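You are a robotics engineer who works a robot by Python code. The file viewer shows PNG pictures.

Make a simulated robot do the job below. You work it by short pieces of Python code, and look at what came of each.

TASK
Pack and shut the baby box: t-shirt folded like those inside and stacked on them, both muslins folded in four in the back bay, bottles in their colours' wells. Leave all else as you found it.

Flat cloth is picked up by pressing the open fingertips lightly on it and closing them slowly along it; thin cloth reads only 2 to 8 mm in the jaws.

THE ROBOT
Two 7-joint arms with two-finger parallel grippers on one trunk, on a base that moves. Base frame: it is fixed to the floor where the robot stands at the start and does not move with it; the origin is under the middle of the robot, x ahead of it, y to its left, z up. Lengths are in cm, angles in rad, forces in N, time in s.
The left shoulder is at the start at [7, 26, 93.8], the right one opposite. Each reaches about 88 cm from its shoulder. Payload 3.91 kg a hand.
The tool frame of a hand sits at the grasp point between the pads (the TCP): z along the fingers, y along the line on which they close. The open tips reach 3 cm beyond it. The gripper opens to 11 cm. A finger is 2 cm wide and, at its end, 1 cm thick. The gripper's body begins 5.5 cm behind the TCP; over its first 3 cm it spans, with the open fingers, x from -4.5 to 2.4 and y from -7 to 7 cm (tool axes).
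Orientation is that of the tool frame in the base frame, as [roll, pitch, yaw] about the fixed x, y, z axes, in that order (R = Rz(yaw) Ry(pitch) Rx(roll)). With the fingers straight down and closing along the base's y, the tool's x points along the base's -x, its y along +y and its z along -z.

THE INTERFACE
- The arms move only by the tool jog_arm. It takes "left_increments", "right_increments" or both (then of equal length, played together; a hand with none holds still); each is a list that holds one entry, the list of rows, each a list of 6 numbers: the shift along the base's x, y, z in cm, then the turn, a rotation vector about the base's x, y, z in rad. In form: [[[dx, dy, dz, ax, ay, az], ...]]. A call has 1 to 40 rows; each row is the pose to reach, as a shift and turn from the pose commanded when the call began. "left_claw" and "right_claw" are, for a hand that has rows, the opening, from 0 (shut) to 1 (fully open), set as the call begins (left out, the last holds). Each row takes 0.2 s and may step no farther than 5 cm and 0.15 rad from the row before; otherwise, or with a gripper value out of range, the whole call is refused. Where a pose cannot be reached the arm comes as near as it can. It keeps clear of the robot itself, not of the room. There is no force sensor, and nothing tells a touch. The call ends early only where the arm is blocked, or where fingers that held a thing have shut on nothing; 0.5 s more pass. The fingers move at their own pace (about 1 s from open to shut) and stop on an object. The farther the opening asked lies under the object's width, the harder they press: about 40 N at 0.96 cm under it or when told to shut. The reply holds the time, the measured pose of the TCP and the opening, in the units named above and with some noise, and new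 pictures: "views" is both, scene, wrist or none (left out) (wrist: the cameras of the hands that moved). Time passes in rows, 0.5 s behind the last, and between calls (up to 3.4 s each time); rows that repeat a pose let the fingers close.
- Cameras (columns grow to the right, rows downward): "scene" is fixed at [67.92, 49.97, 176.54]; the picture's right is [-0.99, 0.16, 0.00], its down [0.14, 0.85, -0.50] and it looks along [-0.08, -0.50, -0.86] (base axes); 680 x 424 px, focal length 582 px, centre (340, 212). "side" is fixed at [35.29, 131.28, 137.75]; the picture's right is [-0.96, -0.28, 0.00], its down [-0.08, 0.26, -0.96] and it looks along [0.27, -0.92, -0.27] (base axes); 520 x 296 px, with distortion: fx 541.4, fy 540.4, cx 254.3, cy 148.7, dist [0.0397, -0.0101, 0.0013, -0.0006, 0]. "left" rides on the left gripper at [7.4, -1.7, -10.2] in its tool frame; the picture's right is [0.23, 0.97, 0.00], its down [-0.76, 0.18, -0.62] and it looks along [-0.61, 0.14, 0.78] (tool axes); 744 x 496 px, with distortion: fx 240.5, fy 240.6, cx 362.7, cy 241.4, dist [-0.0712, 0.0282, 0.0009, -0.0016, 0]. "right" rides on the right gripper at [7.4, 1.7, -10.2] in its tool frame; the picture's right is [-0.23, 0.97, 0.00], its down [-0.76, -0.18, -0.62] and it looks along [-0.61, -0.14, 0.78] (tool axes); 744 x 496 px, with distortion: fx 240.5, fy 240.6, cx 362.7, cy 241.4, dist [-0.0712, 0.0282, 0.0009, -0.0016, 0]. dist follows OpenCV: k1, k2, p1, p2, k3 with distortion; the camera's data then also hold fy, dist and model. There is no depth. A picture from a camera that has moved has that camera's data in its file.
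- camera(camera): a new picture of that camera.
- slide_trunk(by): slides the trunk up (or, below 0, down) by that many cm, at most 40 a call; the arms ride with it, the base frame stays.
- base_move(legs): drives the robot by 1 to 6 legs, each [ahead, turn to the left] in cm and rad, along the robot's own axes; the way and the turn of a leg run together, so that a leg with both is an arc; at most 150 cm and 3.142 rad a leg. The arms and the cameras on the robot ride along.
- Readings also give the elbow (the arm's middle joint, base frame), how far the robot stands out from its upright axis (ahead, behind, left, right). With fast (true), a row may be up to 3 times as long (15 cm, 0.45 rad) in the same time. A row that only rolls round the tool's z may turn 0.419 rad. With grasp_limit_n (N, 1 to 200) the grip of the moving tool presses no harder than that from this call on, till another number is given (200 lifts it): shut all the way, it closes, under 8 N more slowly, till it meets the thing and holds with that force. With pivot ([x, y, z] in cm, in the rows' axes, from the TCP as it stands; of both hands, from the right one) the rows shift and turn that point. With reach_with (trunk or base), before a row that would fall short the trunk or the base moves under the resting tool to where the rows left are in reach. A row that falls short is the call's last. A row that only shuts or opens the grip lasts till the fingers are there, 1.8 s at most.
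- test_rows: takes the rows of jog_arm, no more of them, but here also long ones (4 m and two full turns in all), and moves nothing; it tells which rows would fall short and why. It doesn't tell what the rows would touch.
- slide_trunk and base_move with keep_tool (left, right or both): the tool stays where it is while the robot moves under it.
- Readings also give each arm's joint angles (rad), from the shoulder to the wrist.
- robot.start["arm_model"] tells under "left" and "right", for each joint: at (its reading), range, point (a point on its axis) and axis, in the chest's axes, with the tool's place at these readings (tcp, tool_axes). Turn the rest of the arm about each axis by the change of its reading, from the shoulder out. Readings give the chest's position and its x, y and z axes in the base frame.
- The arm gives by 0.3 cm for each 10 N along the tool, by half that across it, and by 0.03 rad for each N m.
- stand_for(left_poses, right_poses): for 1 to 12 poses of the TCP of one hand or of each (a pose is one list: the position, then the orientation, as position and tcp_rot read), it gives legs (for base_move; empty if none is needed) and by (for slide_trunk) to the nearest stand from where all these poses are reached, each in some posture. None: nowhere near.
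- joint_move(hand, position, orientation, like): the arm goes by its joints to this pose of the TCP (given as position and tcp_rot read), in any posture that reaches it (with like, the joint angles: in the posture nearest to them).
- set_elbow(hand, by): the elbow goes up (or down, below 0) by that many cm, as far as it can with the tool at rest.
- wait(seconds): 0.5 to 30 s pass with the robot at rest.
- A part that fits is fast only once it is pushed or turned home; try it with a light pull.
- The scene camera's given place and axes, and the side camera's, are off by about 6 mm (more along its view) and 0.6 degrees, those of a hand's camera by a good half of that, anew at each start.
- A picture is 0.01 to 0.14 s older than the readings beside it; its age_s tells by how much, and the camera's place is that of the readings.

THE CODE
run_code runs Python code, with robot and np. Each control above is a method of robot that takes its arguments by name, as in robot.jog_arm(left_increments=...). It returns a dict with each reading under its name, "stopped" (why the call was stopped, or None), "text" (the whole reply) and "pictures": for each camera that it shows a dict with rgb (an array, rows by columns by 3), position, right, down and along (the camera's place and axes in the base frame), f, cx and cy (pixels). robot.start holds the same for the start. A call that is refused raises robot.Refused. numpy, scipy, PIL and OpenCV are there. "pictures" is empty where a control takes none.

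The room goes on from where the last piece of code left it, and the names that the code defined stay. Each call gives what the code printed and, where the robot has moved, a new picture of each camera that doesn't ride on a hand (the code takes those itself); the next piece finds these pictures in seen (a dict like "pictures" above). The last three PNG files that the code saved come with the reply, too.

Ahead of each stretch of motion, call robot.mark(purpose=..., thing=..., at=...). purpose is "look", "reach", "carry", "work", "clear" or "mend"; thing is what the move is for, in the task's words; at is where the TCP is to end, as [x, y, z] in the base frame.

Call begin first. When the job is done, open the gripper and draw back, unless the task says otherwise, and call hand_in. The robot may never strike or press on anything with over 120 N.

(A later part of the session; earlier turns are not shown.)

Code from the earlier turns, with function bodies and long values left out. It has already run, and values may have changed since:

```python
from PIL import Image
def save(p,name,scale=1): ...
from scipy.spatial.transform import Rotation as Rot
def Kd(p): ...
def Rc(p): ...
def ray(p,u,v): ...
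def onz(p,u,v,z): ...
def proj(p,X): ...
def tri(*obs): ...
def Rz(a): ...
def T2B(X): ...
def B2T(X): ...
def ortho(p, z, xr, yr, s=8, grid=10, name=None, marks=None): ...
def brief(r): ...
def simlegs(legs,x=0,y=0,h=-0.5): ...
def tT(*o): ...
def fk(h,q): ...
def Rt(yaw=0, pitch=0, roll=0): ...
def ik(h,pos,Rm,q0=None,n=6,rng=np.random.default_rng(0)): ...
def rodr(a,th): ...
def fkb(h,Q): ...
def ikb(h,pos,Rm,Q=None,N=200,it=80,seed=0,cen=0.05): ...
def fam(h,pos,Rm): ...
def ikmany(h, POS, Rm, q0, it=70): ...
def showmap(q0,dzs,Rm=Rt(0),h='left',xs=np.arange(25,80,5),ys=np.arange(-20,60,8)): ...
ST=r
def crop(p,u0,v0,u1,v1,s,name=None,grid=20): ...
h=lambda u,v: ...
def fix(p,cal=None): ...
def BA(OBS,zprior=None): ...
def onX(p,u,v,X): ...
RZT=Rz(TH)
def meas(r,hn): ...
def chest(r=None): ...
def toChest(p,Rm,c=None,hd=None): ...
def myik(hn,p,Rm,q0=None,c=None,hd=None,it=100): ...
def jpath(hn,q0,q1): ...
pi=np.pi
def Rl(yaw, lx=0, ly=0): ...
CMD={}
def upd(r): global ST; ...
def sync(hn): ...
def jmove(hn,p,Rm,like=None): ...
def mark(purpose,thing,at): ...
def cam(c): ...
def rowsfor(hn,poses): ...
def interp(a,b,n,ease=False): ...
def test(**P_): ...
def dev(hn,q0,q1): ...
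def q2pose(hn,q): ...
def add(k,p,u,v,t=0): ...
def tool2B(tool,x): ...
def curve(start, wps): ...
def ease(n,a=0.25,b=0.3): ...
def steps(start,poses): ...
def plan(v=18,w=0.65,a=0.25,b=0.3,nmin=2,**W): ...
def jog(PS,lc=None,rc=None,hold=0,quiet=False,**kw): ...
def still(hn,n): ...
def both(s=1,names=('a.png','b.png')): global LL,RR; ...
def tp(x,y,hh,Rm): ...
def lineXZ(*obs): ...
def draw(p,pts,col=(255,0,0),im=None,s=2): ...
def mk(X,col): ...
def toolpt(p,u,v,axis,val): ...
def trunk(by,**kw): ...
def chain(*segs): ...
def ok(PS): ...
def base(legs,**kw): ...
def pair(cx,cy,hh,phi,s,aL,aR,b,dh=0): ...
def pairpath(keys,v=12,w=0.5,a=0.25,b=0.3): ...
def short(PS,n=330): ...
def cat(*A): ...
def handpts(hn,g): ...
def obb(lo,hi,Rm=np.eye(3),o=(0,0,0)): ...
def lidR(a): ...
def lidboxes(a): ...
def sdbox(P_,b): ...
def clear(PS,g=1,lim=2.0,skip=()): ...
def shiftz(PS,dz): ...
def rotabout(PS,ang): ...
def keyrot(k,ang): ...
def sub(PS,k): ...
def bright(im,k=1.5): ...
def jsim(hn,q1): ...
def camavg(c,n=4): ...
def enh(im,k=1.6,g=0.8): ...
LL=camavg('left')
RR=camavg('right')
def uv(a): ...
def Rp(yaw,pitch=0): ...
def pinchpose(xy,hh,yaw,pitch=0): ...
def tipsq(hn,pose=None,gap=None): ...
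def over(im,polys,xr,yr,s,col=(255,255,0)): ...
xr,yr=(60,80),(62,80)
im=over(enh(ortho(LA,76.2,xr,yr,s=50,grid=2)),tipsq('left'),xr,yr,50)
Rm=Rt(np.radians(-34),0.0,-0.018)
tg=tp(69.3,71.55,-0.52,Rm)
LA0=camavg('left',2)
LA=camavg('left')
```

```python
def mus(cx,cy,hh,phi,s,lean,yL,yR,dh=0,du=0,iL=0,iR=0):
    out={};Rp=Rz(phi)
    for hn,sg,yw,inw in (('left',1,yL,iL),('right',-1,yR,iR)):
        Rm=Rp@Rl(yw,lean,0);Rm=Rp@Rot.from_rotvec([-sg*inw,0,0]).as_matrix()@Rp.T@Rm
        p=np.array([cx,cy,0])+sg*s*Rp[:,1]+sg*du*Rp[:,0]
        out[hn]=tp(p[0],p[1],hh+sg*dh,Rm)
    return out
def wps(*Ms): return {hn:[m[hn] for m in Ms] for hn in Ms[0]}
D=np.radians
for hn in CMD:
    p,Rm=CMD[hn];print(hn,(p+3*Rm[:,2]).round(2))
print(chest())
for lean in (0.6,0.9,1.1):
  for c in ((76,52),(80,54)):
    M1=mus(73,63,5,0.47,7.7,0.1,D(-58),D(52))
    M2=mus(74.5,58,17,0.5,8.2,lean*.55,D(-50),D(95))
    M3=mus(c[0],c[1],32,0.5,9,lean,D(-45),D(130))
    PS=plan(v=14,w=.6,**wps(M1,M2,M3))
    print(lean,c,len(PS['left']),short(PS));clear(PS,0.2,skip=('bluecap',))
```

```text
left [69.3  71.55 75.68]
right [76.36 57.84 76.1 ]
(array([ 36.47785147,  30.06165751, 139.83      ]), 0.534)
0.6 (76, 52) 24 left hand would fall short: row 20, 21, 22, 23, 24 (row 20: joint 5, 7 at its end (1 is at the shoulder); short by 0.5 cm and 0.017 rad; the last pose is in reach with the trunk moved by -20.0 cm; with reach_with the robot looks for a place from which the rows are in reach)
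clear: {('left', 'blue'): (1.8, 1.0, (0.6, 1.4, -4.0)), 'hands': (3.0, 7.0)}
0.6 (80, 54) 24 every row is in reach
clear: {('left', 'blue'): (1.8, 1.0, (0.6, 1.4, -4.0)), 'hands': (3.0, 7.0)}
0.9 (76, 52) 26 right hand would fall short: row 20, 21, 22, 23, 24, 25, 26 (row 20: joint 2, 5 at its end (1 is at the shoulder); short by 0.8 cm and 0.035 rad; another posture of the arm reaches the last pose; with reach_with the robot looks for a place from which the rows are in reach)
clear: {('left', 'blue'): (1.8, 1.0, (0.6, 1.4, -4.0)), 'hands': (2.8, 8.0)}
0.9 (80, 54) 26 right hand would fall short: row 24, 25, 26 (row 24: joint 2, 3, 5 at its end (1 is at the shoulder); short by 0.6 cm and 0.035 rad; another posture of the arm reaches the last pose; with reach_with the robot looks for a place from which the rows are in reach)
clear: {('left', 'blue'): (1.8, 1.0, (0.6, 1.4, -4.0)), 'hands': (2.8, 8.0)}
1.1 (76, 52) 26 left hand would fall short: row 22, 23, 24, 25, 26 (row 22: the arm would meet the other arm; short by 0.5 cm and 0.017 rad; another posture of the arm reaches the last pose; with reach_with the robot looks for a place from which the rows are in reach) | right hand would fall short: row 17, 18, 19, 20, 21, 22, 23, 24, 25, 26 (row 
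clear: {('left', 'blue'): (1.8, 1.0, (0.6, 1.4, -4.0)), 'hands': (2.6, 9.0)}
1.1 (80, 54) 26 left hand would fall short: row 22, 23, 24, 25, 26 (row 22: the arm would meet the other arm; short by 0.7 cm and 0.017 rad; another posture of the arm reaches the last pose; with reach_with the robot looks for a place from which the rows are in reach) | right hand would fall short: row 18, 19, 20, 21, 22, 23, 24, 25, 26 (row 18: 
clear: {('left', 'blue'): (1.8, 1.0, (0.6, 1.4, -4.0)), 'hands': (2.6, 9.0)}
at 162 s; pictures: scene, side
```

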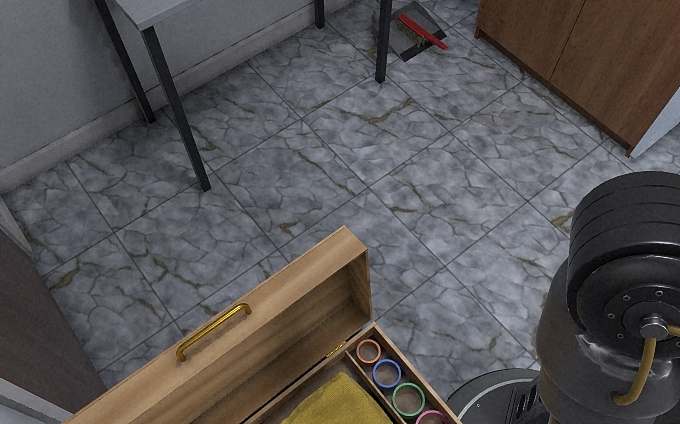

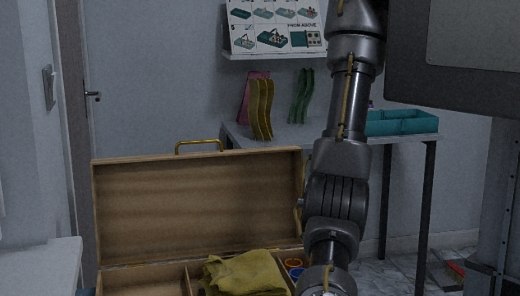

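```python
def bodyxy(a,l,hd=None):
    c,h0=chest();hd=h0 if hd is None else hd
    return c[:2]+a*uv(hd)+l*uv(hd+pi/2)
for lean in (0.7,0.9):
  for inw in (0.15,0.35):
   for a in (52,57):
    c=bodyxy(a,-4)
    M1=mus(73.5,62.5,5,0.47,7.7,0.1,D(-58),D(52),iL=inw*.3,iR=inw*.3)
    M2=mus(76.5,57,17,0.5,8.2,lean*.5,D(-50),D(95),iL=inw*.8,iR=inw*.8)
    M3=mus(c[0],c[1],32,0.53,9,lean,D(-45),D(130),iL=inw,iR=inw)
    PS=plan(v=14,w=.6,**wps(M1,M2,M3))
    print(lean,inw,a,c.round(1),len(PS['left']),short(PS,200));clear(PS,0.2,skip=('bluecap',))
```

```text
0.7 0.15 52 [83.3 53.1] 24 every row is in reach
clear: {('left', 'blue'): (1.8, 1.0, (2.2, 5.0, -5.7))}
0.7 0.15 57 [87.6 55.6] 25 every row is in reach
clear: {('left', 'blue'): (1.8, 1.0, (2.2, 5.0, -5.7))}
0.7 0.35 52 [83.3 53.1] 23 every row is in reach
clear: {('left', 'blue'): (1.8, 1.0, (0.6, 1.4, -4.0))}
0.7 0.35 57 [87.6 55.6] 24 every row is in reach
clear: {('left', 'blue'): (1.8, 1.0, (0.6, 1.4, -4.0))}
0.9 0.15 52 [83.3 53.1] 24 every row is in reach
clear: {('left', 'blue'): (1.8, 1.0, (2.2, 5.0, -5.7))}
0.9 0.15 57 [87.6 55.6] 26 every row is in reach
clear: {('left', 'blue'): (1.8, 1.0, (2.2, 5.0, -5.7))}
0.9 0.35 52 [83.3 53.1] 24 left hand would fall short: row 21, 22, 23, 24 (row 21: joint 5, 7 at its end (1 is at the shoulder); short by 0.7 cm and 0.017 rad; another posture of the arm reaches the last pose; with reach_with t
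clear: {('left', 'blue'): (1.8, 1.0, (0.6, 1.4, -4.0))}
0.9 0.35 57 [87.6 55.6] 25 every row is in reach
clear: {('left', 'blue'): (1.8, 1.0, (2.2, 5.0, -5.7))}
at 162 s; pictures: scene, side
```

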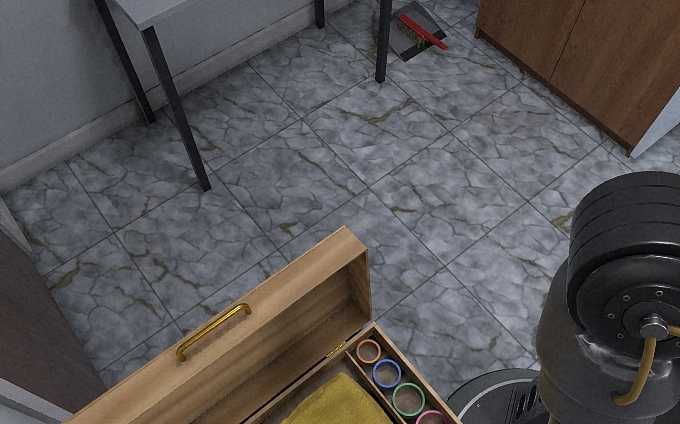

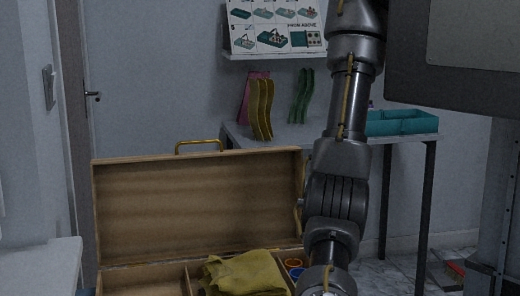

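```python
lean=.8;inw=.2;c=bodyxy(52,-5)
M1=mus(73.5,62.5,5,0.47,7.7,0.1,D(-58),D(52),iL=inw*.3,iR=inw*.3)
M2=mus(76.5,56.5,17,0.5,8.2,lean*.5,D(-50),D(95),iL=inw*.8,iR=inw*.8)
M3=mus(c[0],c[1],32,0.53,9,lean,D(-45),D(130),iL=inw,iR=inw)
PS=plan(v=14,w=.6,**wps(M1,M2,M3));ok(PS)
mark('work','teal muslin: lift by two corners to hang it open',M3['left'][0])
r=jog(PS,lc=0,rc=0,grasp_limit_n=20)
both(0);save(LL,'a.png',2);save(RR,'b.png',2)
```

```text
every row is in reach
left at [ 77.18  59.28 110.24] err [ 0.01  0.02 -0.01] [-0.003 -0.001 -0.005] gap 0.16 q [ 0.66  0.32 -1.2   2.15  0.26 -1.67  0.32]
right at [ 86.69  42.96 110.22] err [ 0.   -0.05 -0.03] [ 0.002  0.002 -0.002] gap 0.16 q [ 0.1  -0.15 -0.06  2.29 -0.59 -1.6  -1.57]
chest z 139.81 t 167.6
at 168 s; pictures: scene, side, a.png, b.png
```

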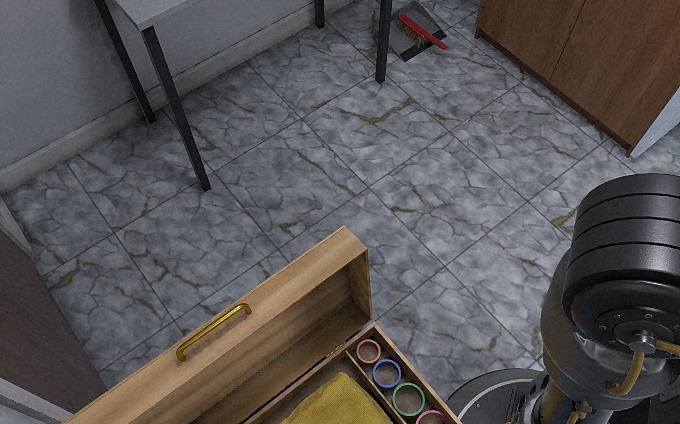

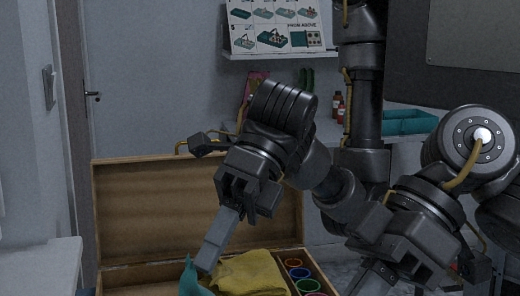

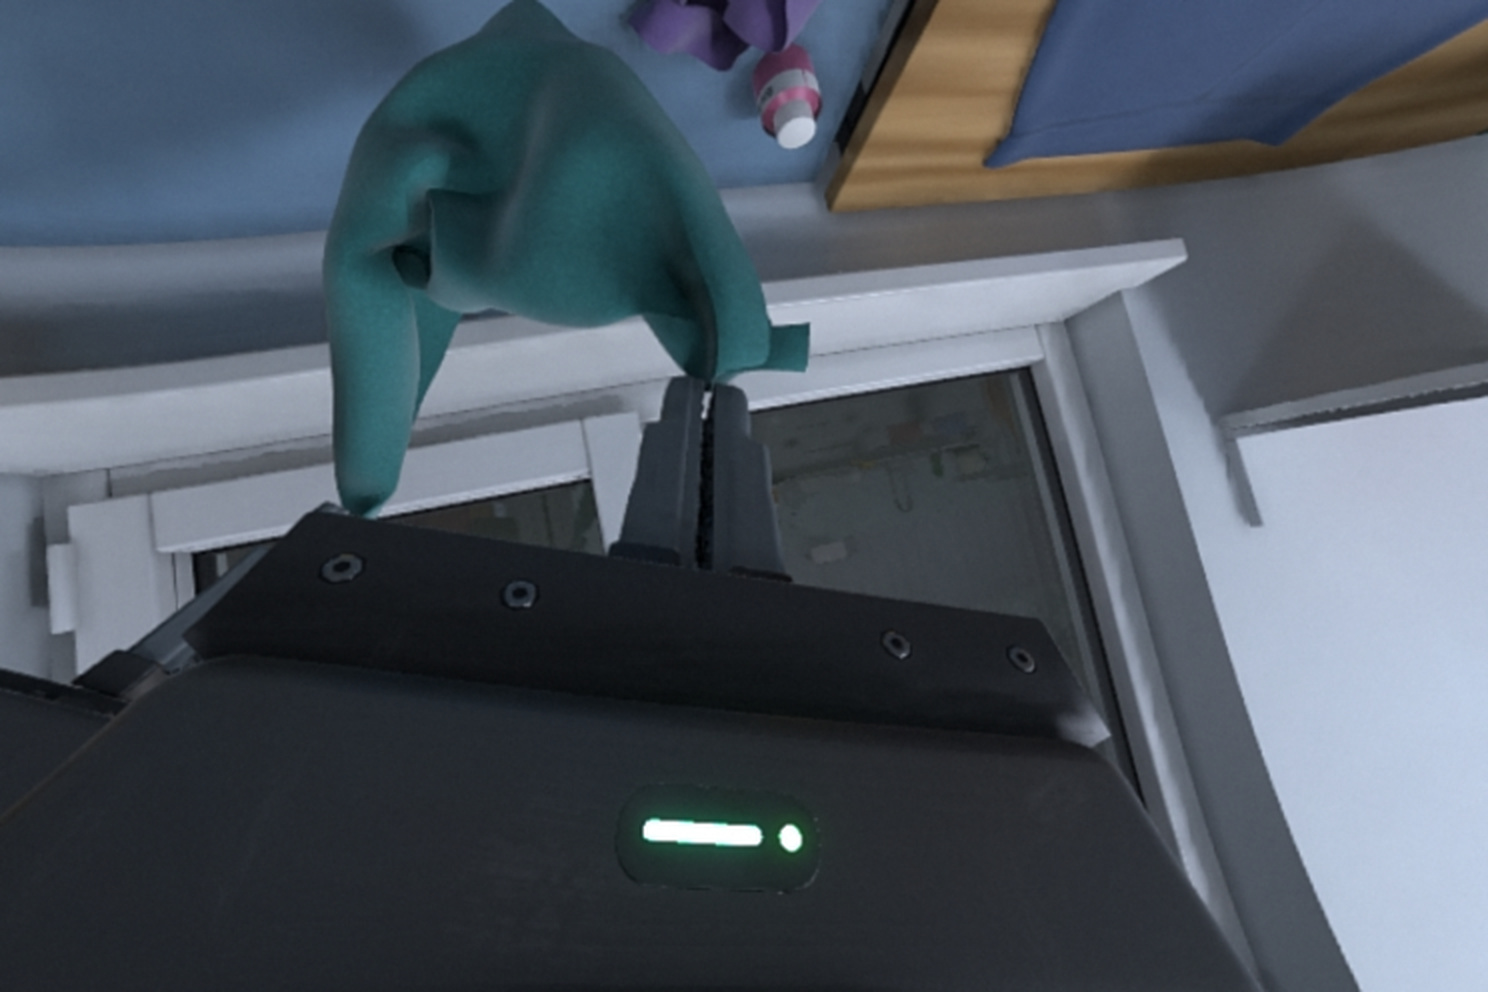

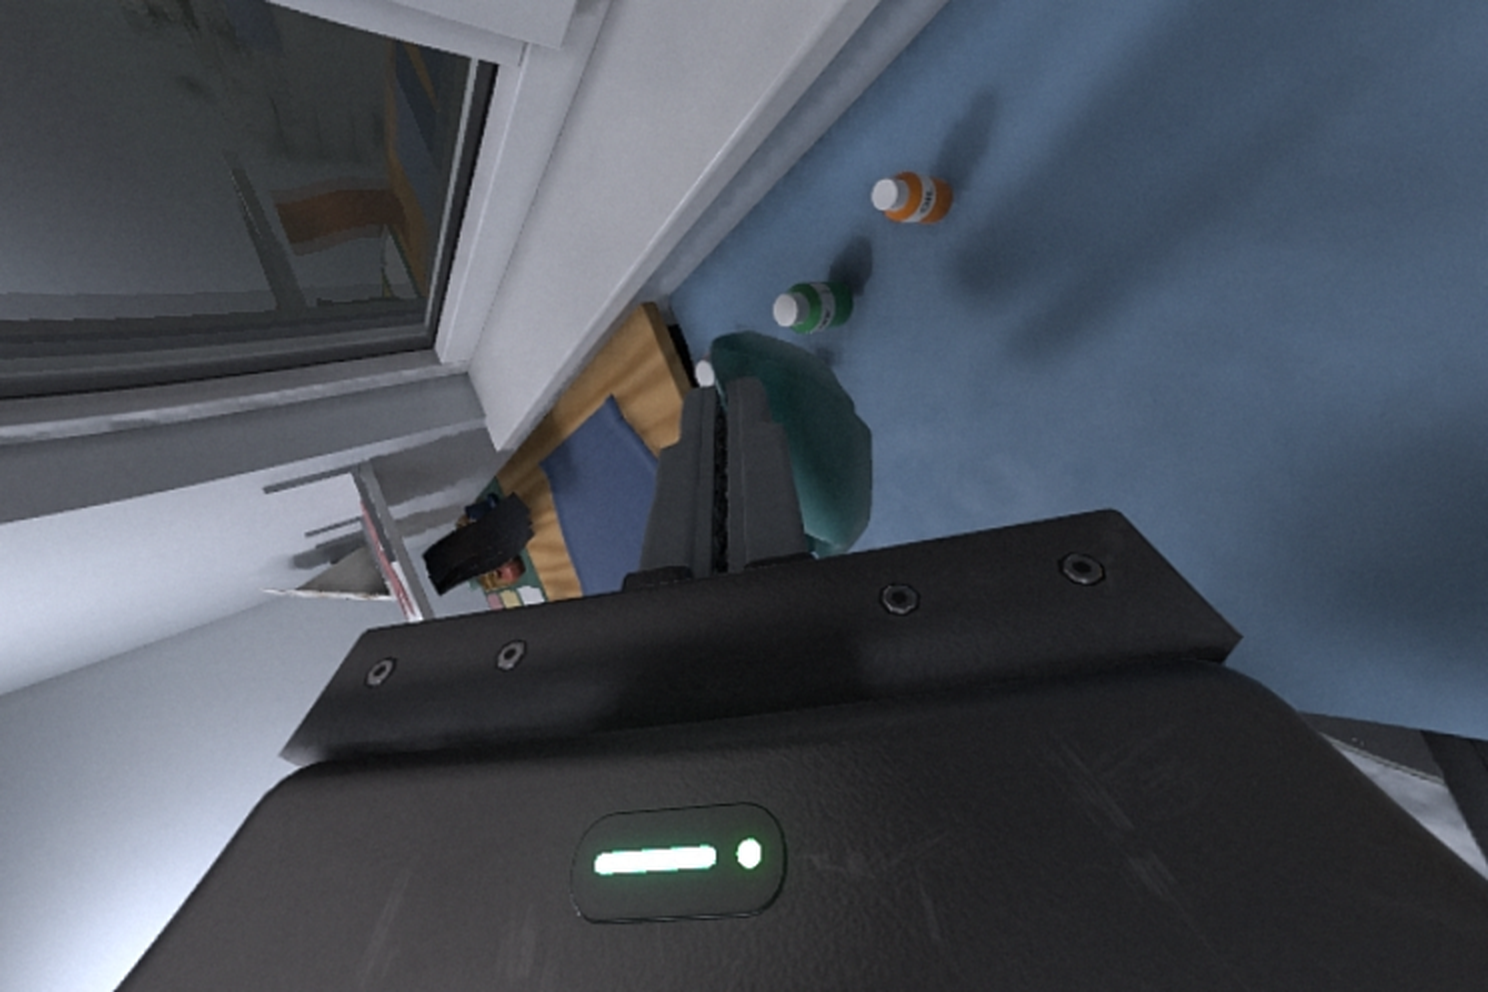

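```python
LA=camavg('left');RA=camavg('right')
Image.fromarray(enh(crop(LA,140,0,440,280,4,grid=50),k=2.0)).save('a.png')
Image.fromarray(enh(crop(RA,310,130,500,300,5,grid=50),k=2.4)).save('b.png')
# project on the vertical plane through both fingertips
def onplane(p,u,v,o,n):
    a,w=ray(p,u,v);a=B2T(a);w=RZT.T@w
    return a+w*((o-a)@n)/(w@n)
tl=CMD['left'][0]+3*CMD['left'][1][:,2];tr=CMD['right'][0]+3*CMD['right'][1][:,2]
print(tl,tr)
n=np.r_[uv(.53),0];vv=np.r_[uv(.53+pi/2),0];o=(tl+tr)/2
for nm,(u,v) in dict(bot=(525,0),tip=(430,190),sag=(590,325),sag2=(450,310),rt=(360,510),l=(325,260),r=(770,300),flap=(808,322),flap2=(808,372),k1=(645,315),k2=(460,315)).items():
    for off in (0,3):
        X=onplane(LA,*h(u,v),o+off*n,n);print(nm,off,'v %.1f z %.1f'%((X-o)@vv,X[2]-76.2),end=' | ')
    print()
```

```text
[ 79.23341206  59.99001778 108.2       ] [ 88.3330122   44.45949051 108.2       ]
bot 0 v 5.3 z 14.5 | bot 3 v 3.3 z 9.7 | 
tip 0 v -0.9 z 19.5 | tip 3 v -4.3 z 15.8 | 
sag 0 v 5.6 z 28.0 | sag 3 v 3.7 z 26.3 | 
sag2 0 v -0.7 z 25.0 | sag2 3 v -4.1 z 22.6 | 
rt 0 v -7.8 z 31.6 | rt 3 v -12.7 z 30.7 | 
l 0 v -8.2 z 19.5 | l 3 v -13.2 z 15.9 | 
r 0 v 11.8 z 29.5 | r 3 v 11.3 z 28.0 | 
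flap 0 v 12.7 z 30.5 | flap 3 v 12.4 z 29.3 | 
flap2 0 v 12.4 z 31.9 | flap2 3 v 12.0 z 31.0 | 
k1 0 v 7.8 z 28.4 | k1 3 v 6.3 z 26.8 | 
k2 0 v -0.2 z 25.4 | k2 3 v -3.5 z 23.1 |
at 168 s; pictures: a.png, b.png
```

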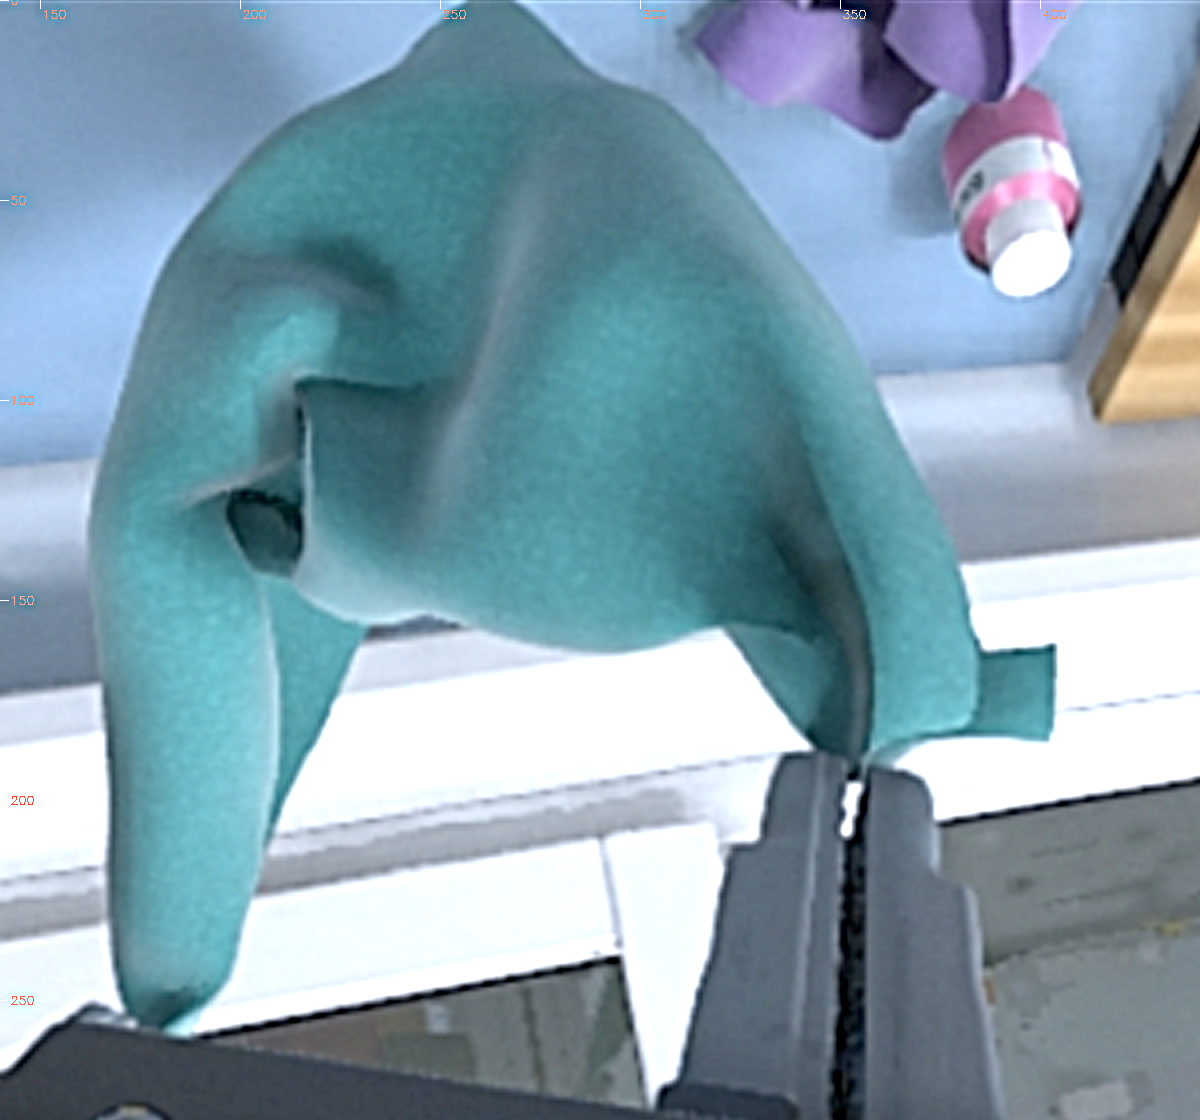

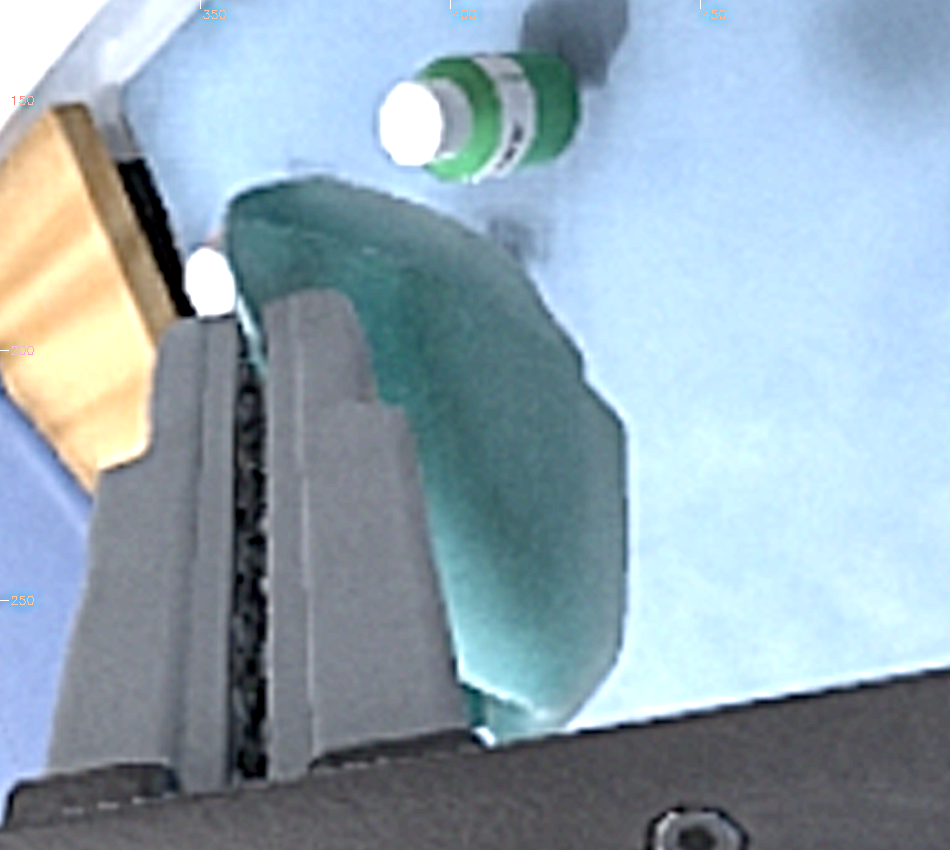

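```python
c=bodyxy(52,-5)
M=mus(c[0],c[1],31,0.53,12,.8,D(-50),D(125),iL=.3,iR=.3)
PS=plan(v=6,w=.6,**wps(M));ok(PS)
mark('work','teal muslin: spread it between the hands',M['left'][0])
r=jog(PS)
LA=camavg('left');RA=camavg('right')
Image.fromarray(enh(crop(LA,100,0,440,290,4,grid=50),k=2.0)).save('a.png')
Image.fromarray(enh(crop(RA,280,100,520,300,4,grid=50),k=2.4)).save('b.png')
```

```text
every row is in reach
left at [ 75.67  62.11 109.2 ] err [ 0.02 -0.02  0.  ] [ 0.001 -0.004  0.001] gap 0.16 q [ 0.48  0.36 -1.03  2.2   0.35 -1.53  0.04]
right at [ 88.47  40.33 109.2 ] err [ 0.06 -0.02  0.  ] [-0.     0.002  0.002] gap 0.16 q [ 0.07 -0.1  -0.22  2.29  0.48 -1.54 -2.35]
chest z 139.82 t 170.6
at 171 s; pictures: scene, side, a.png, b.png
```

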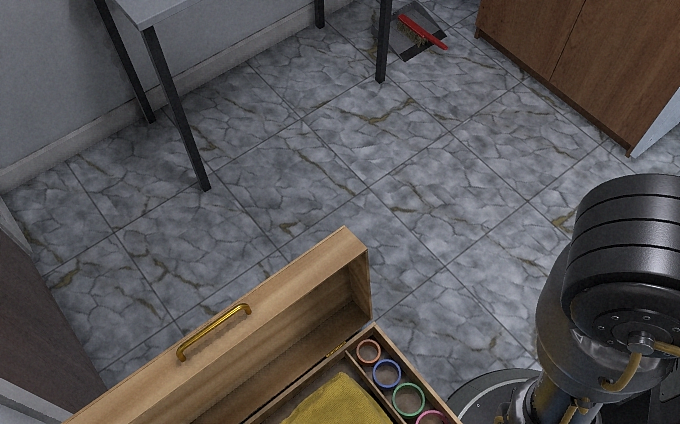

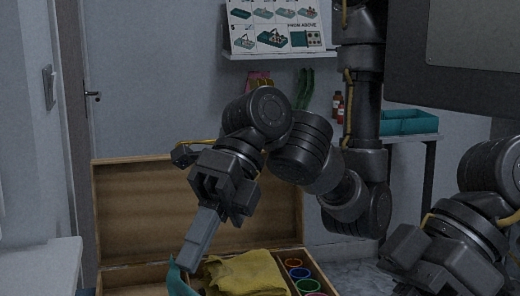

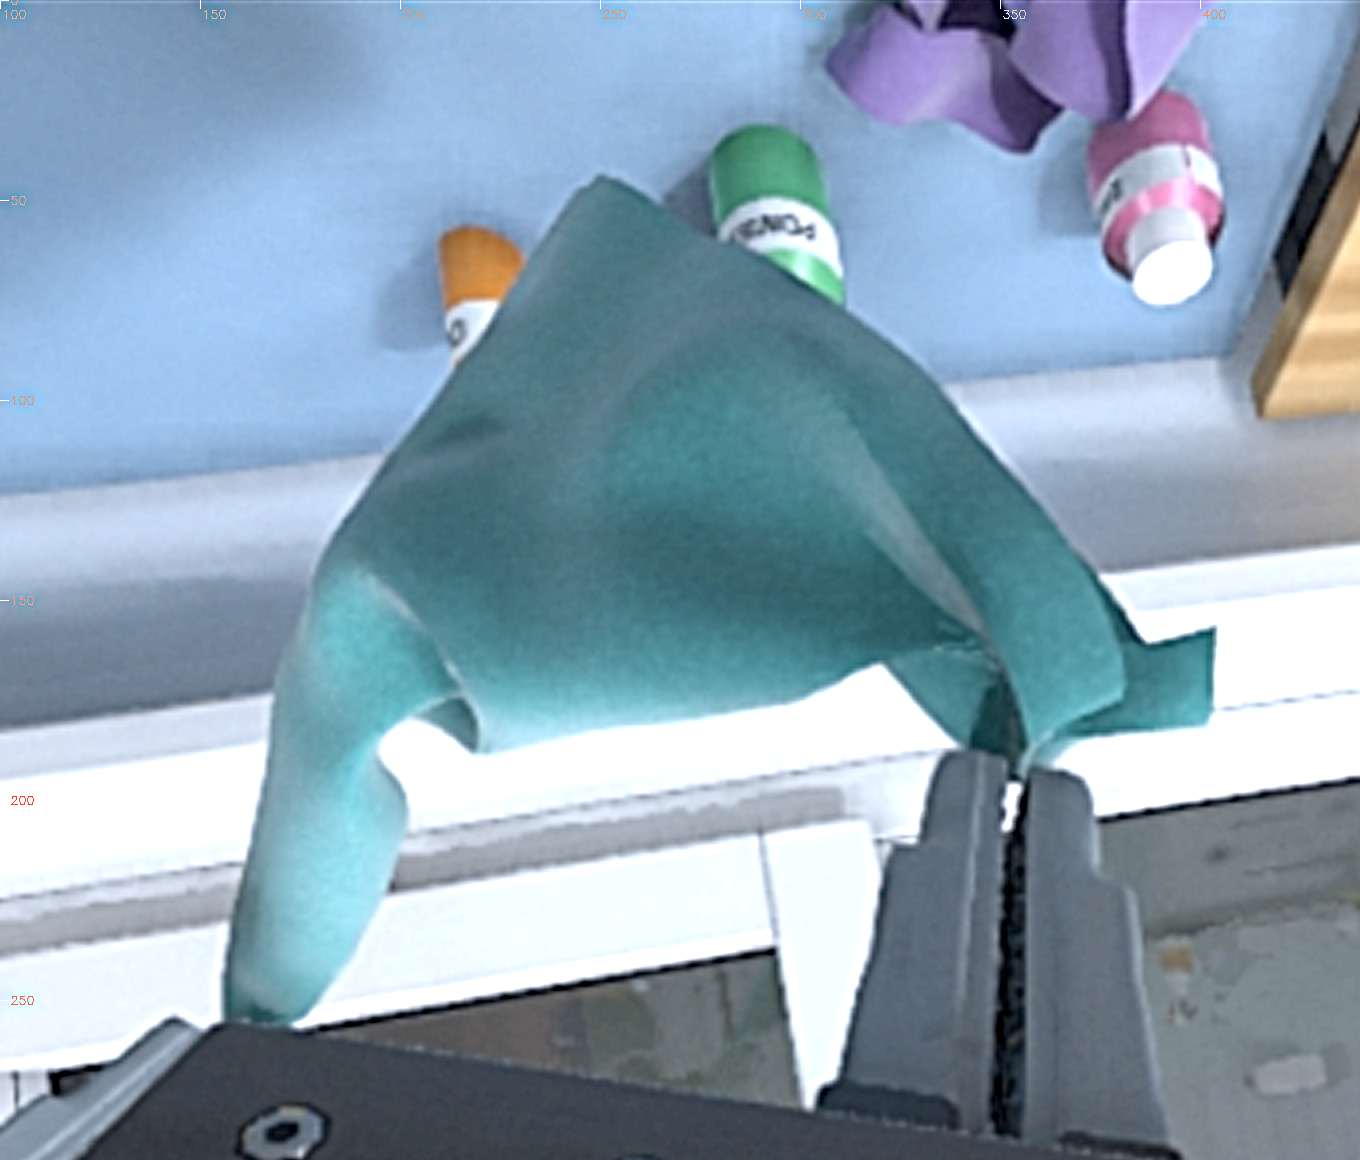

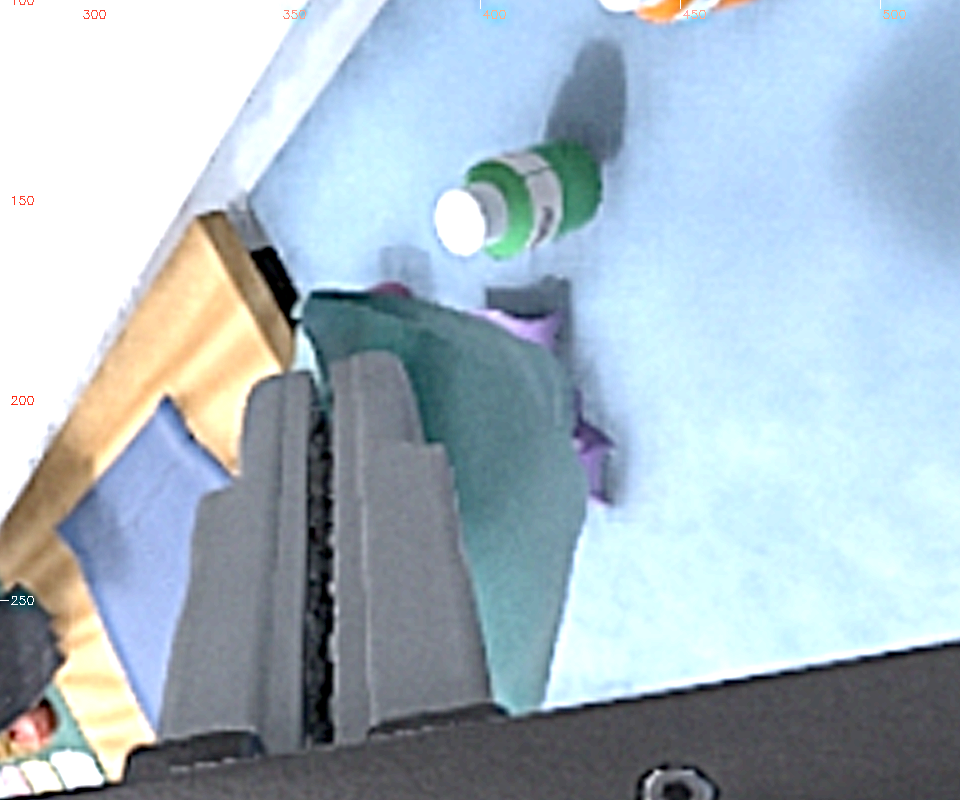

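```python
tl=CMD['left'][0]+3*CMD['left'][1][:,2];tr=CMD['right'][0]+3*CMD['right'][1][:,2];o=(tl+tr)/2
print(B2T(np.array(LA['position'])), (B2T(np.array(LA['position']))-o)@n,(B2T(np.array(LA['position']))-o)@vv)
for nm,(u,v) in dict(bot=(251,44),rt=(163,256),e1=(180,142),e2=(330,90),e3=(385,160),flap=(403,157),flap2=(403,181),k1=(320,166),k2=(220,187),k3=(200,179)).items():
    for off in (-2,0,2,4):
        X=onplane(LA,u,v,o+off*n,n);print(nm,off,'v %.1f z %.1f'%((X-o)@vv,X[2]-76.2),end=' | ')
    print()
print('right tip proj',proj(LA,T2B(tr)))
xr,yr=(56,102),(30,80)
Image.fromarray(enh(ortho(RA,76.2,xr,yr,s=16,grid=10),k=2)).save('a.png')
```

```text
[ 63.40700923  61.31691715 110.4794516 ] -13.124955003246583 18.107849783249392
bot -2 v 7.8 z 19.2 | bot 0 v 5.9 z 16.4 | bot 2 v 4.1 z 13.7 | bot 4 v 2.2 z 11.0 | 
rt -2 v -5.3 z 31.2 | rt 0 v -9.5 z 30.7 | rt 2 v -13.8 z 30.1 | rt 4 v -18.0 z 29.6 | 
e1 -2 v -1.0 z 22.7 | e1 0 v -4.4 z 20.6 | e1 2 v -7.9 z 18.5 | e1 4 v -11.3 z 16.4 | 
e2 -2 v 12.9 z 25.0 | e2 0 v 11.9 z 23.3 | e2 2 v 11.0 z 21.7 | e2 4 v 10.1 z 20.0 | 
e3 -2 v 15.1 z 29.8 | e3 0 v 14.6 z 29.0 | e3 2 v 14.1 z 28.2 | e3 4 v 13.5 z 27.4 | 
flap -2 v 16.0 z 30.0 | flap 0 v 15.7 z 29.2 | flap 2 v 15.3 z 28.4 | flap 4 v 14.9 z 27.7 | 
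flap2 -2 v 15.8 z 31.1 | flap2 0 v 15.4 z 30.5 | flap2 2 v 15.0 z 30.0 | flap2 4 v 14.6 z 29.4 | 
k1 -2 v 11.5 z 28.9 | k1 0 v 10.3 z 28.0 | k1 2 v 9.1 z 27.0 | k1 4 v 7.9 z 26.1 | 
k2 -2 v 3.1 z 27.7 | k2 0 v 0.4 z 26.5 | k2 2 v -2.3 z 25.3 | k2 4 v -5.0 z 24.1 | 
k3 -2 v 1.0 z 26.4 | k3 0 v -2.1 z 25.0 | k3 2 v -5.2 z 23.6 | k3 4 v -8.3 z 22.1 | 
right tip proj [[150.9489492  262.73329421]]
at 171 s; pictures: a.png
```

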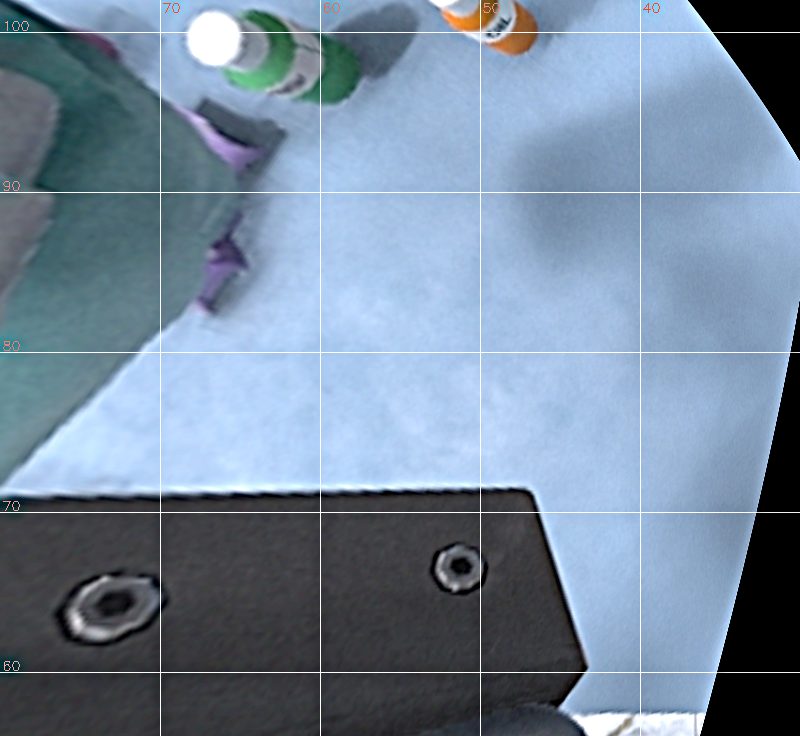

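```python
mark('carry','teal muslin: to the free part of the table',[84,50,109])
r=base([[0,-0.24]])
print(chest())
c,HD=chest()
for hn in CMD:
    p,Rm=CMD[hn];t=p+3*Rm[:,2];print(hn,t.round(1),((t[:2]-c[:2])@uv(HD)).round(1),((t[:2]-c[:2])@uv(HD+pi/2)).round(1))
def MB(a,l,hh,s,lean,yL,yR,inw=.3,dphi=0,**kw):
    c=bodyxy(a,l);return mus(c[0],c[1],hh,chest()[1]+dphi,s,lean,D(yL),D(yR),iL=inw,iR=inw,**kw)
M1=MB(55,1,23,13.2,.6,-10,95)
PS=plan(v=10,w=.6,**wps(M1));print(short(PS))
PS2=chain(dict(v=10,w=.6,**wps(M1)),dict(v=12,w=.6,**wps(MB(52,2,15.5,13.2,.55,0,90),MB(44,2,7,13.2,.45,0,90),MB(36,2,1.2,13.2,.35,0,90))))
print(len(PS2['left']),short(PS2));clear(PS2,.2)
```

```text
left T[ 82.1  52.  109.2] rot[2.67 0.73 3.01] gap 0.16
right T[ 89.4  27.8 109.2] rot[-2.31 -0.15 -0.37] gap 0.16
base T[36.8 30.5] hd 0.300 chest z 139.8 t 172.6 | stopped: None
qL [0.478, 0.36, -1.025, 2.196, 0.354, -1.527, 0.037] qR [0.07, -0.08, -0.229, 2.293, 0.461, -1.536, -2.306]
(array([ 36.60079488,  30.11983755, 139.82      ]), 0.30000000000000004)
left [ 84.4  52.  107.2] 52.1 6.8
right [ 91.3  29.  107.2] 51.9 -17.2
left hand would fall short: row 8, 9 (row 8: the arm would meet the robot's body; short by 1.0 cm and 0.07 rad; another posture of the arm reaches the last pose; with reach_with the robot looks for a place from which the rows are in reach) | right hand would fall short: row 8, 9 (row 8: the arm would meet the robot's body; short b
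26 left hand would fall short: row 8, 9, 10, 11, 12, 13, 14, 15, 16, 17, 18, 19, 20, 21, 22, 23, 24, 25, 26 (row 8: the arm would meet the robot's body; short by 1.0 cm and 0.07 rad; another posture of the arm reaches the last pose; with reach_with the robot looks for a place from which the rows are in reach) | right hand would fall 
clear: {}
at 173 s; pictures: scene, side
```

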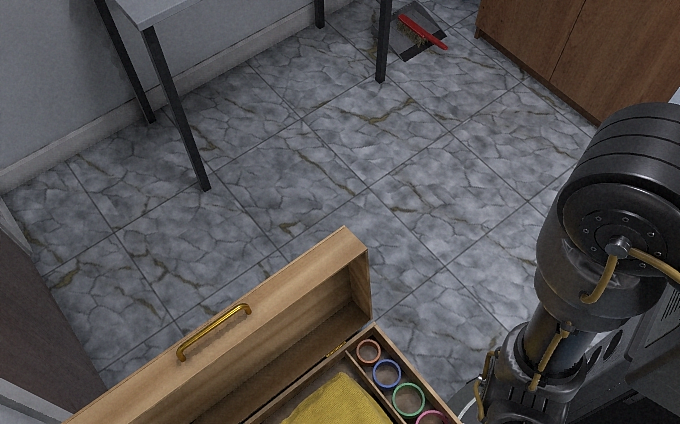

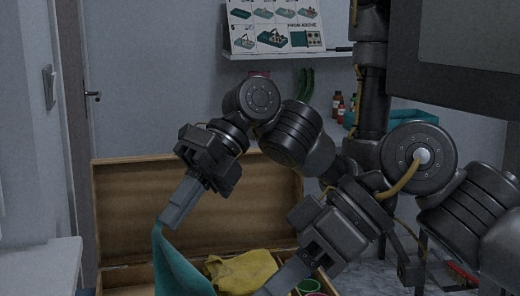

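```python
import re
def sh(PS):
    if len(next(iter(PS.values())))>40: PS=sub(PS,2)
    t=short(PS,2000)
    if 'every row' in t: return 'OK'
    return ' ; '.join('%s r%s %s'%(a[0],b,c) for a,b,c in re.findall(r'(left|right) hand would fall short: row[^(]*\(row (\d+): ([^;]*);',t)) or t[:200]
for inw in (.3,.45,.6):
  for ln in (.5,.7):
    for lat in (-2,1):
      M1=MB(55,lat,23,13.2,ln+.1,-25,105,inw)
      PS2=chain(dict(v=10,w=.6,**wps(M1)),dict(v=12,w=.6,**wps(MB(52,lat,15.5,13.2,ln,-15,100,inw),MB(44,lat,7,13.2,ln*.8,-5,95,inw),MB(36,lat,1.2,13.2,ln*.6,0,90,inw))))
      print(inw,ln,lat,len(PS2['left']),sh(PS2))
```

```text
0.3 0.5 -2 24 l r6 the arm would meet the robot's body ; r r6 the arm would meet the robot's body
0.3 0.5 1 25 l r7 the arm would meet the robot's body ; r r7 the arm would meet the robot's body
0.3 0.7 -2 24 r r3 the arm would meet the robot's body
0.3 0.7 1 25 r r3 the arm would meet the robot's body
0.45 0.5 -2 24 l r4 the arm would meet the robot's body ; r r5 the arm would meet the robot's body
0.45 0.5 1 25 l r4 the arm would meet the robot's body ; r r5 the arm would meet the robot's body
0.45 0.7 -2 24 r r3 joint 5, 7 at its end (1 is at the shoulder)
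0.45 0.7 1 25 r r4 joint 5, 7 at its end (1 is at the shoulder)
0.6 0.5 -2 25 l r4 the arm would meet the robot's body ; r r5 joint 5, 7 at its end (1 is at the shoulder)
0.6 0.5 1 25 l r3 the arm would meet the robot's body ; r r4 the arm would meet the robot's body
0.6 0.7 -2 25 r r3 joint 5, 7 at its end (1 is at the shoulder)
0.6 0.7 1 25 r r3 joint 5, 7 at its end (1 is at the shoulder)
at 173 s; pictures: scene, side
```

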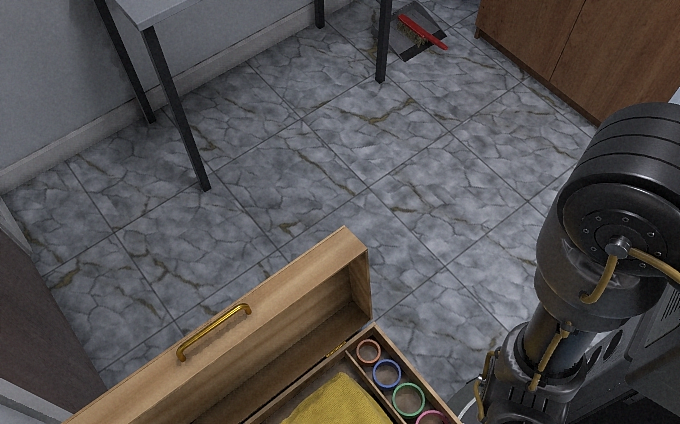

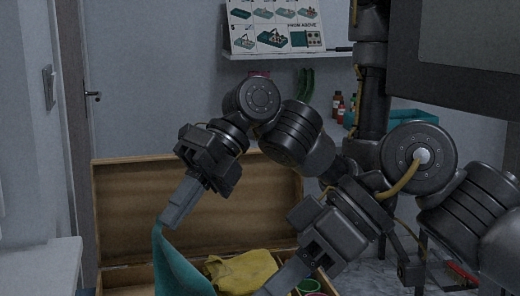

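```python
AM=robot.start['arm_model']
for hn in ('left','right'):
    print(hn,[j['range'] for j in AM[hn]['joints']] if 'joints' in AM[hn] else AM[hn])
for hn in CMD:
    q,e,m,pts=myik(hn,*CMD[hn],q0=np.array(ST[hn+'_joint angles']))
    print(hn,q.round(2),e,m,'\n',np.round(pts,1))
print({k:v for k,v in ST.items() if k not in('text','pictures')})
```

```text
left {'at': [-0.34627, 2.56022, 0.45902, 1.58197, -1.43326, 0.90251, 2.06664], 'range': [[-1.15192, 2.96706], [-0.40143, 2.56563], [-2.56563, 2.56563], [0.03491, 2.51327], [-1.46608, 1.46608], [-2.00713, 2.00713], [-3.00197, 3.00197]], 'point': [[6.99, 18.76, 0.01], [6.99, 26.0, 0.01], [10.2, 32.23, 8.94], [20.58, 45.63, 29.53], [42.91, 38.59, 30.02], [45.81, 43.94, 25.22], [45.81, 43.94, 19.72]], 'axis': [[0.0, -1.0, -0.0002], [0.9407, 0.0001, -0.3392], [-0.2835, -0.5491, -0.7862], [0.2499, 0.7492, -0.6134], [-0.2937, -0.5449, -0.7853], [-0.8797, 0.4756, -0.001], [-0.0012, -0.0001, 1.0]], 'slides': [False, False, False, False, False, False, False], 'tcp': [45.83, 43.94, 6.22], 'tool_axes': [[-1.0, -0.0001, -0.0012], [-0.0001, 1.0, 0.0001], [0.0012, 0.0001, -1.0]]}
right {'at': [2.75221, 0.05585, -2.36824, 1.24006, 1.3275, 1.8853, -1.10287], 'range': [[-1.15192, 2.96706], [-0.40143, 2.56563], [-2.56563, 2.56563], [0.03491, 2.51327], [-1.46608, 1.46608], [-2.00713, 2.00713], [-3.00197, 3.00197]], 'point': [[6.99, -18.79, 0.01], [6.99, -26.03, 0.0], [11.29, -26.66, 10.49], [23.42, -25.98, 34.23], [41.56, -11.96, 38.97], [38.24, -5.39, 41.39], [38.24, -5.37, 35.89]], 'axis': [[0.0, -1.0, -0.0002], [0.9252, 0.0001, -0.3795], [0.3789, -0.0559, 0.9237], [-0.6312, 0.7144, 0.3021], [0.1385, -0.2795, 0.9501], [-0.8927, -0.4506, -0.0024], [0.0009, 0.0035, -1.0]], 'slides': [False, False, False, False, False, False, False],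 'tcp': [38.26, -5.32, 22.39], 'tool_axes': [[-1.0, 0.0004, -0.0009], [0.0004, 1.0, 0.0035], [0.0009, 0.0035, -1.0]]}
left [ 0.46  0.35 -1.    2.19  0.32 -1.53  0.04] 3.111028329020187e-14 0.31975177353820294 
 [[  7.   18.8   0. ]
 [  7.   26.    0. ]
 [ 11.8  29.9  -9.5]
 [ 24.8  36.5 -31.8]
 [ 32.8  16.4 -22.9]
 [ 36.3  11.4 -18.1]
 [ 40.3  10.3 -21.7]]
right [ 0.14  0.12 -0.46  2.29  0.8  -1.54 -2.33] 9.720463590824979e-14 0.21940797320002492 
 [[  7.  -18.8   0. ]
 [  7.  -26.    0. ]
 [  8.6 -27.3 -11.2]
 [ 15.1 -29.  -37. ]
 [ 30.6 -18.8 -22.7]
 [ 36.1 -21.6 -18. ]
 [ 40.  -20.5 -21.6]]
{'stopped': None, 'time_s': 172.6, 'left_position': [47.16, 84.99, 109.17], 'left_tcp_rot': [2.672, 0.733, 3.007], 'left_finger_gap': 0.16, 'left_joint angles': [0.478, 0.36, -1.025, 2.196, 0.354, -1.527, 0.037], 'left_elbow': [8.9, 87.7, 108.3], 'right_position': [65.12, 67.24, 109.19], 'right_tcp_rot': [-2.311, -0.15, -0.368], 'right_finger_gap': 0.16, 'right_joint angles': [0.07, -0.08, -0.229, 2.293, 0.461, -1.536, -2.306], 'right_elbow': [42.4, 37.5, 102.5], 'trunk travel left (down, up)': [-90.8, 3.2], 'robot x, y, heading': [17.7, 44.4, 0.8], 'stands out': [53.0, 28.0, 44.0, 32.0], 'chest position': [17.68, 43.98, 139.82], 'chest axes': [[0.6985, 0.7156, -0.0001], [-0.7156, 0.6985, 0.0004], [0.0004, -0.0002, 1.0]], "left joints allow a turn about the tool's z of": [3.316, -3.142], "right joints allow a turn about the tool's z of": [5.236, -0.698]}
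at 173 s; pictures: none, as the robot has not moved
```

```python
for inw in (.15,.28):
  for ln in (.85,1.0):
    for lat in (-3,0):
      M1=MB(54,lat,23,13.2,ln,-25,105,inw)
      PS2=chain(dict(v=10,w=.6,**wps(M1)),dict(v=12,w=.6,**wps(MB(52,lat,15.5,13.2,.75,-15,100,inw),MB(44,lat,7,13.2,.55,-5,95,inw),MB(36,lat,1.2,13.2,.35,0,90,inw))))
      print(inw,ln,lat,len(PS2['left']),sh(PS2))
```

```text
0.15 0.85 -3 23 OK
0.15 0.85 0 24 OK
0.15 1.0 -3 22 r r2 the arm would meet the robot's body
0.15 1.0 0 23 OK
0.28 0.85 -3 23 r r3 the arm would meet the robot's body
0.28 0.85 0 24 r r3 the arm would meet the robot's body
0.28 1.0 -3 22 r r2 the arm would meet the robot's body
0.28 1.0 0 23 r r3 joint 5, 7 at its end (1 is at the shoulder)
at 173 s; pictures: scene, side
```

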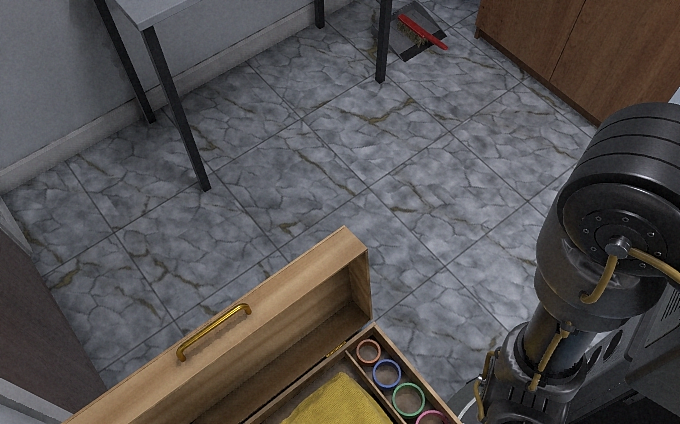

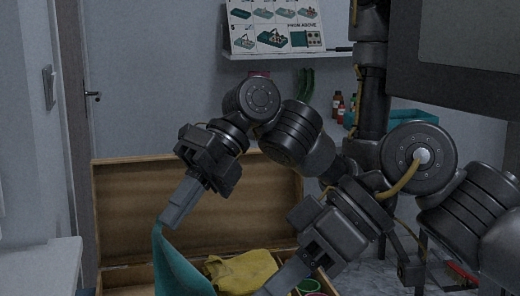

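```python
inw=.12
M1=MB(54,0,22,13.4,.85,-20,100,inw)
PS=plan(v=10,w=.6,**wps(M1));ok(PS)
mark('work','teal muslin: lay it out to reach the neighbouring corner',M1['left'][0])
r=jog(PS)
LA=camavg('left');RA=camavg('right')
Image.fromarray(enh(crop(LA,60,0,460,300,3,grid=50),k=1.8)).save('a.png')
Image.fromarray(enh(crop(RA,260,60,600,300,3.5,grid=50),k=2.)).save('b.png')
```

```text
every row is in reach
left at [ 81.93  58.45 100.2 ] err [-0.08  0.01  0.03] [ 0.    -0.     0.001] gap 0.16 q [ 0.61  0.55 -1.4   2.01  0.6  -1.31  0.57]
right at [ 89.96  32.42 100.19] err [-0.11  0.04  0.02] [ 0.001 -0.004  0.003] gap 0.16 q [ 0.14  0.18 -0.74  2.    0.79 -1.17 -1.74]
chest z 139.78 t 175.2
at 176 s; pictures: scene, side, a.png, b.png
```

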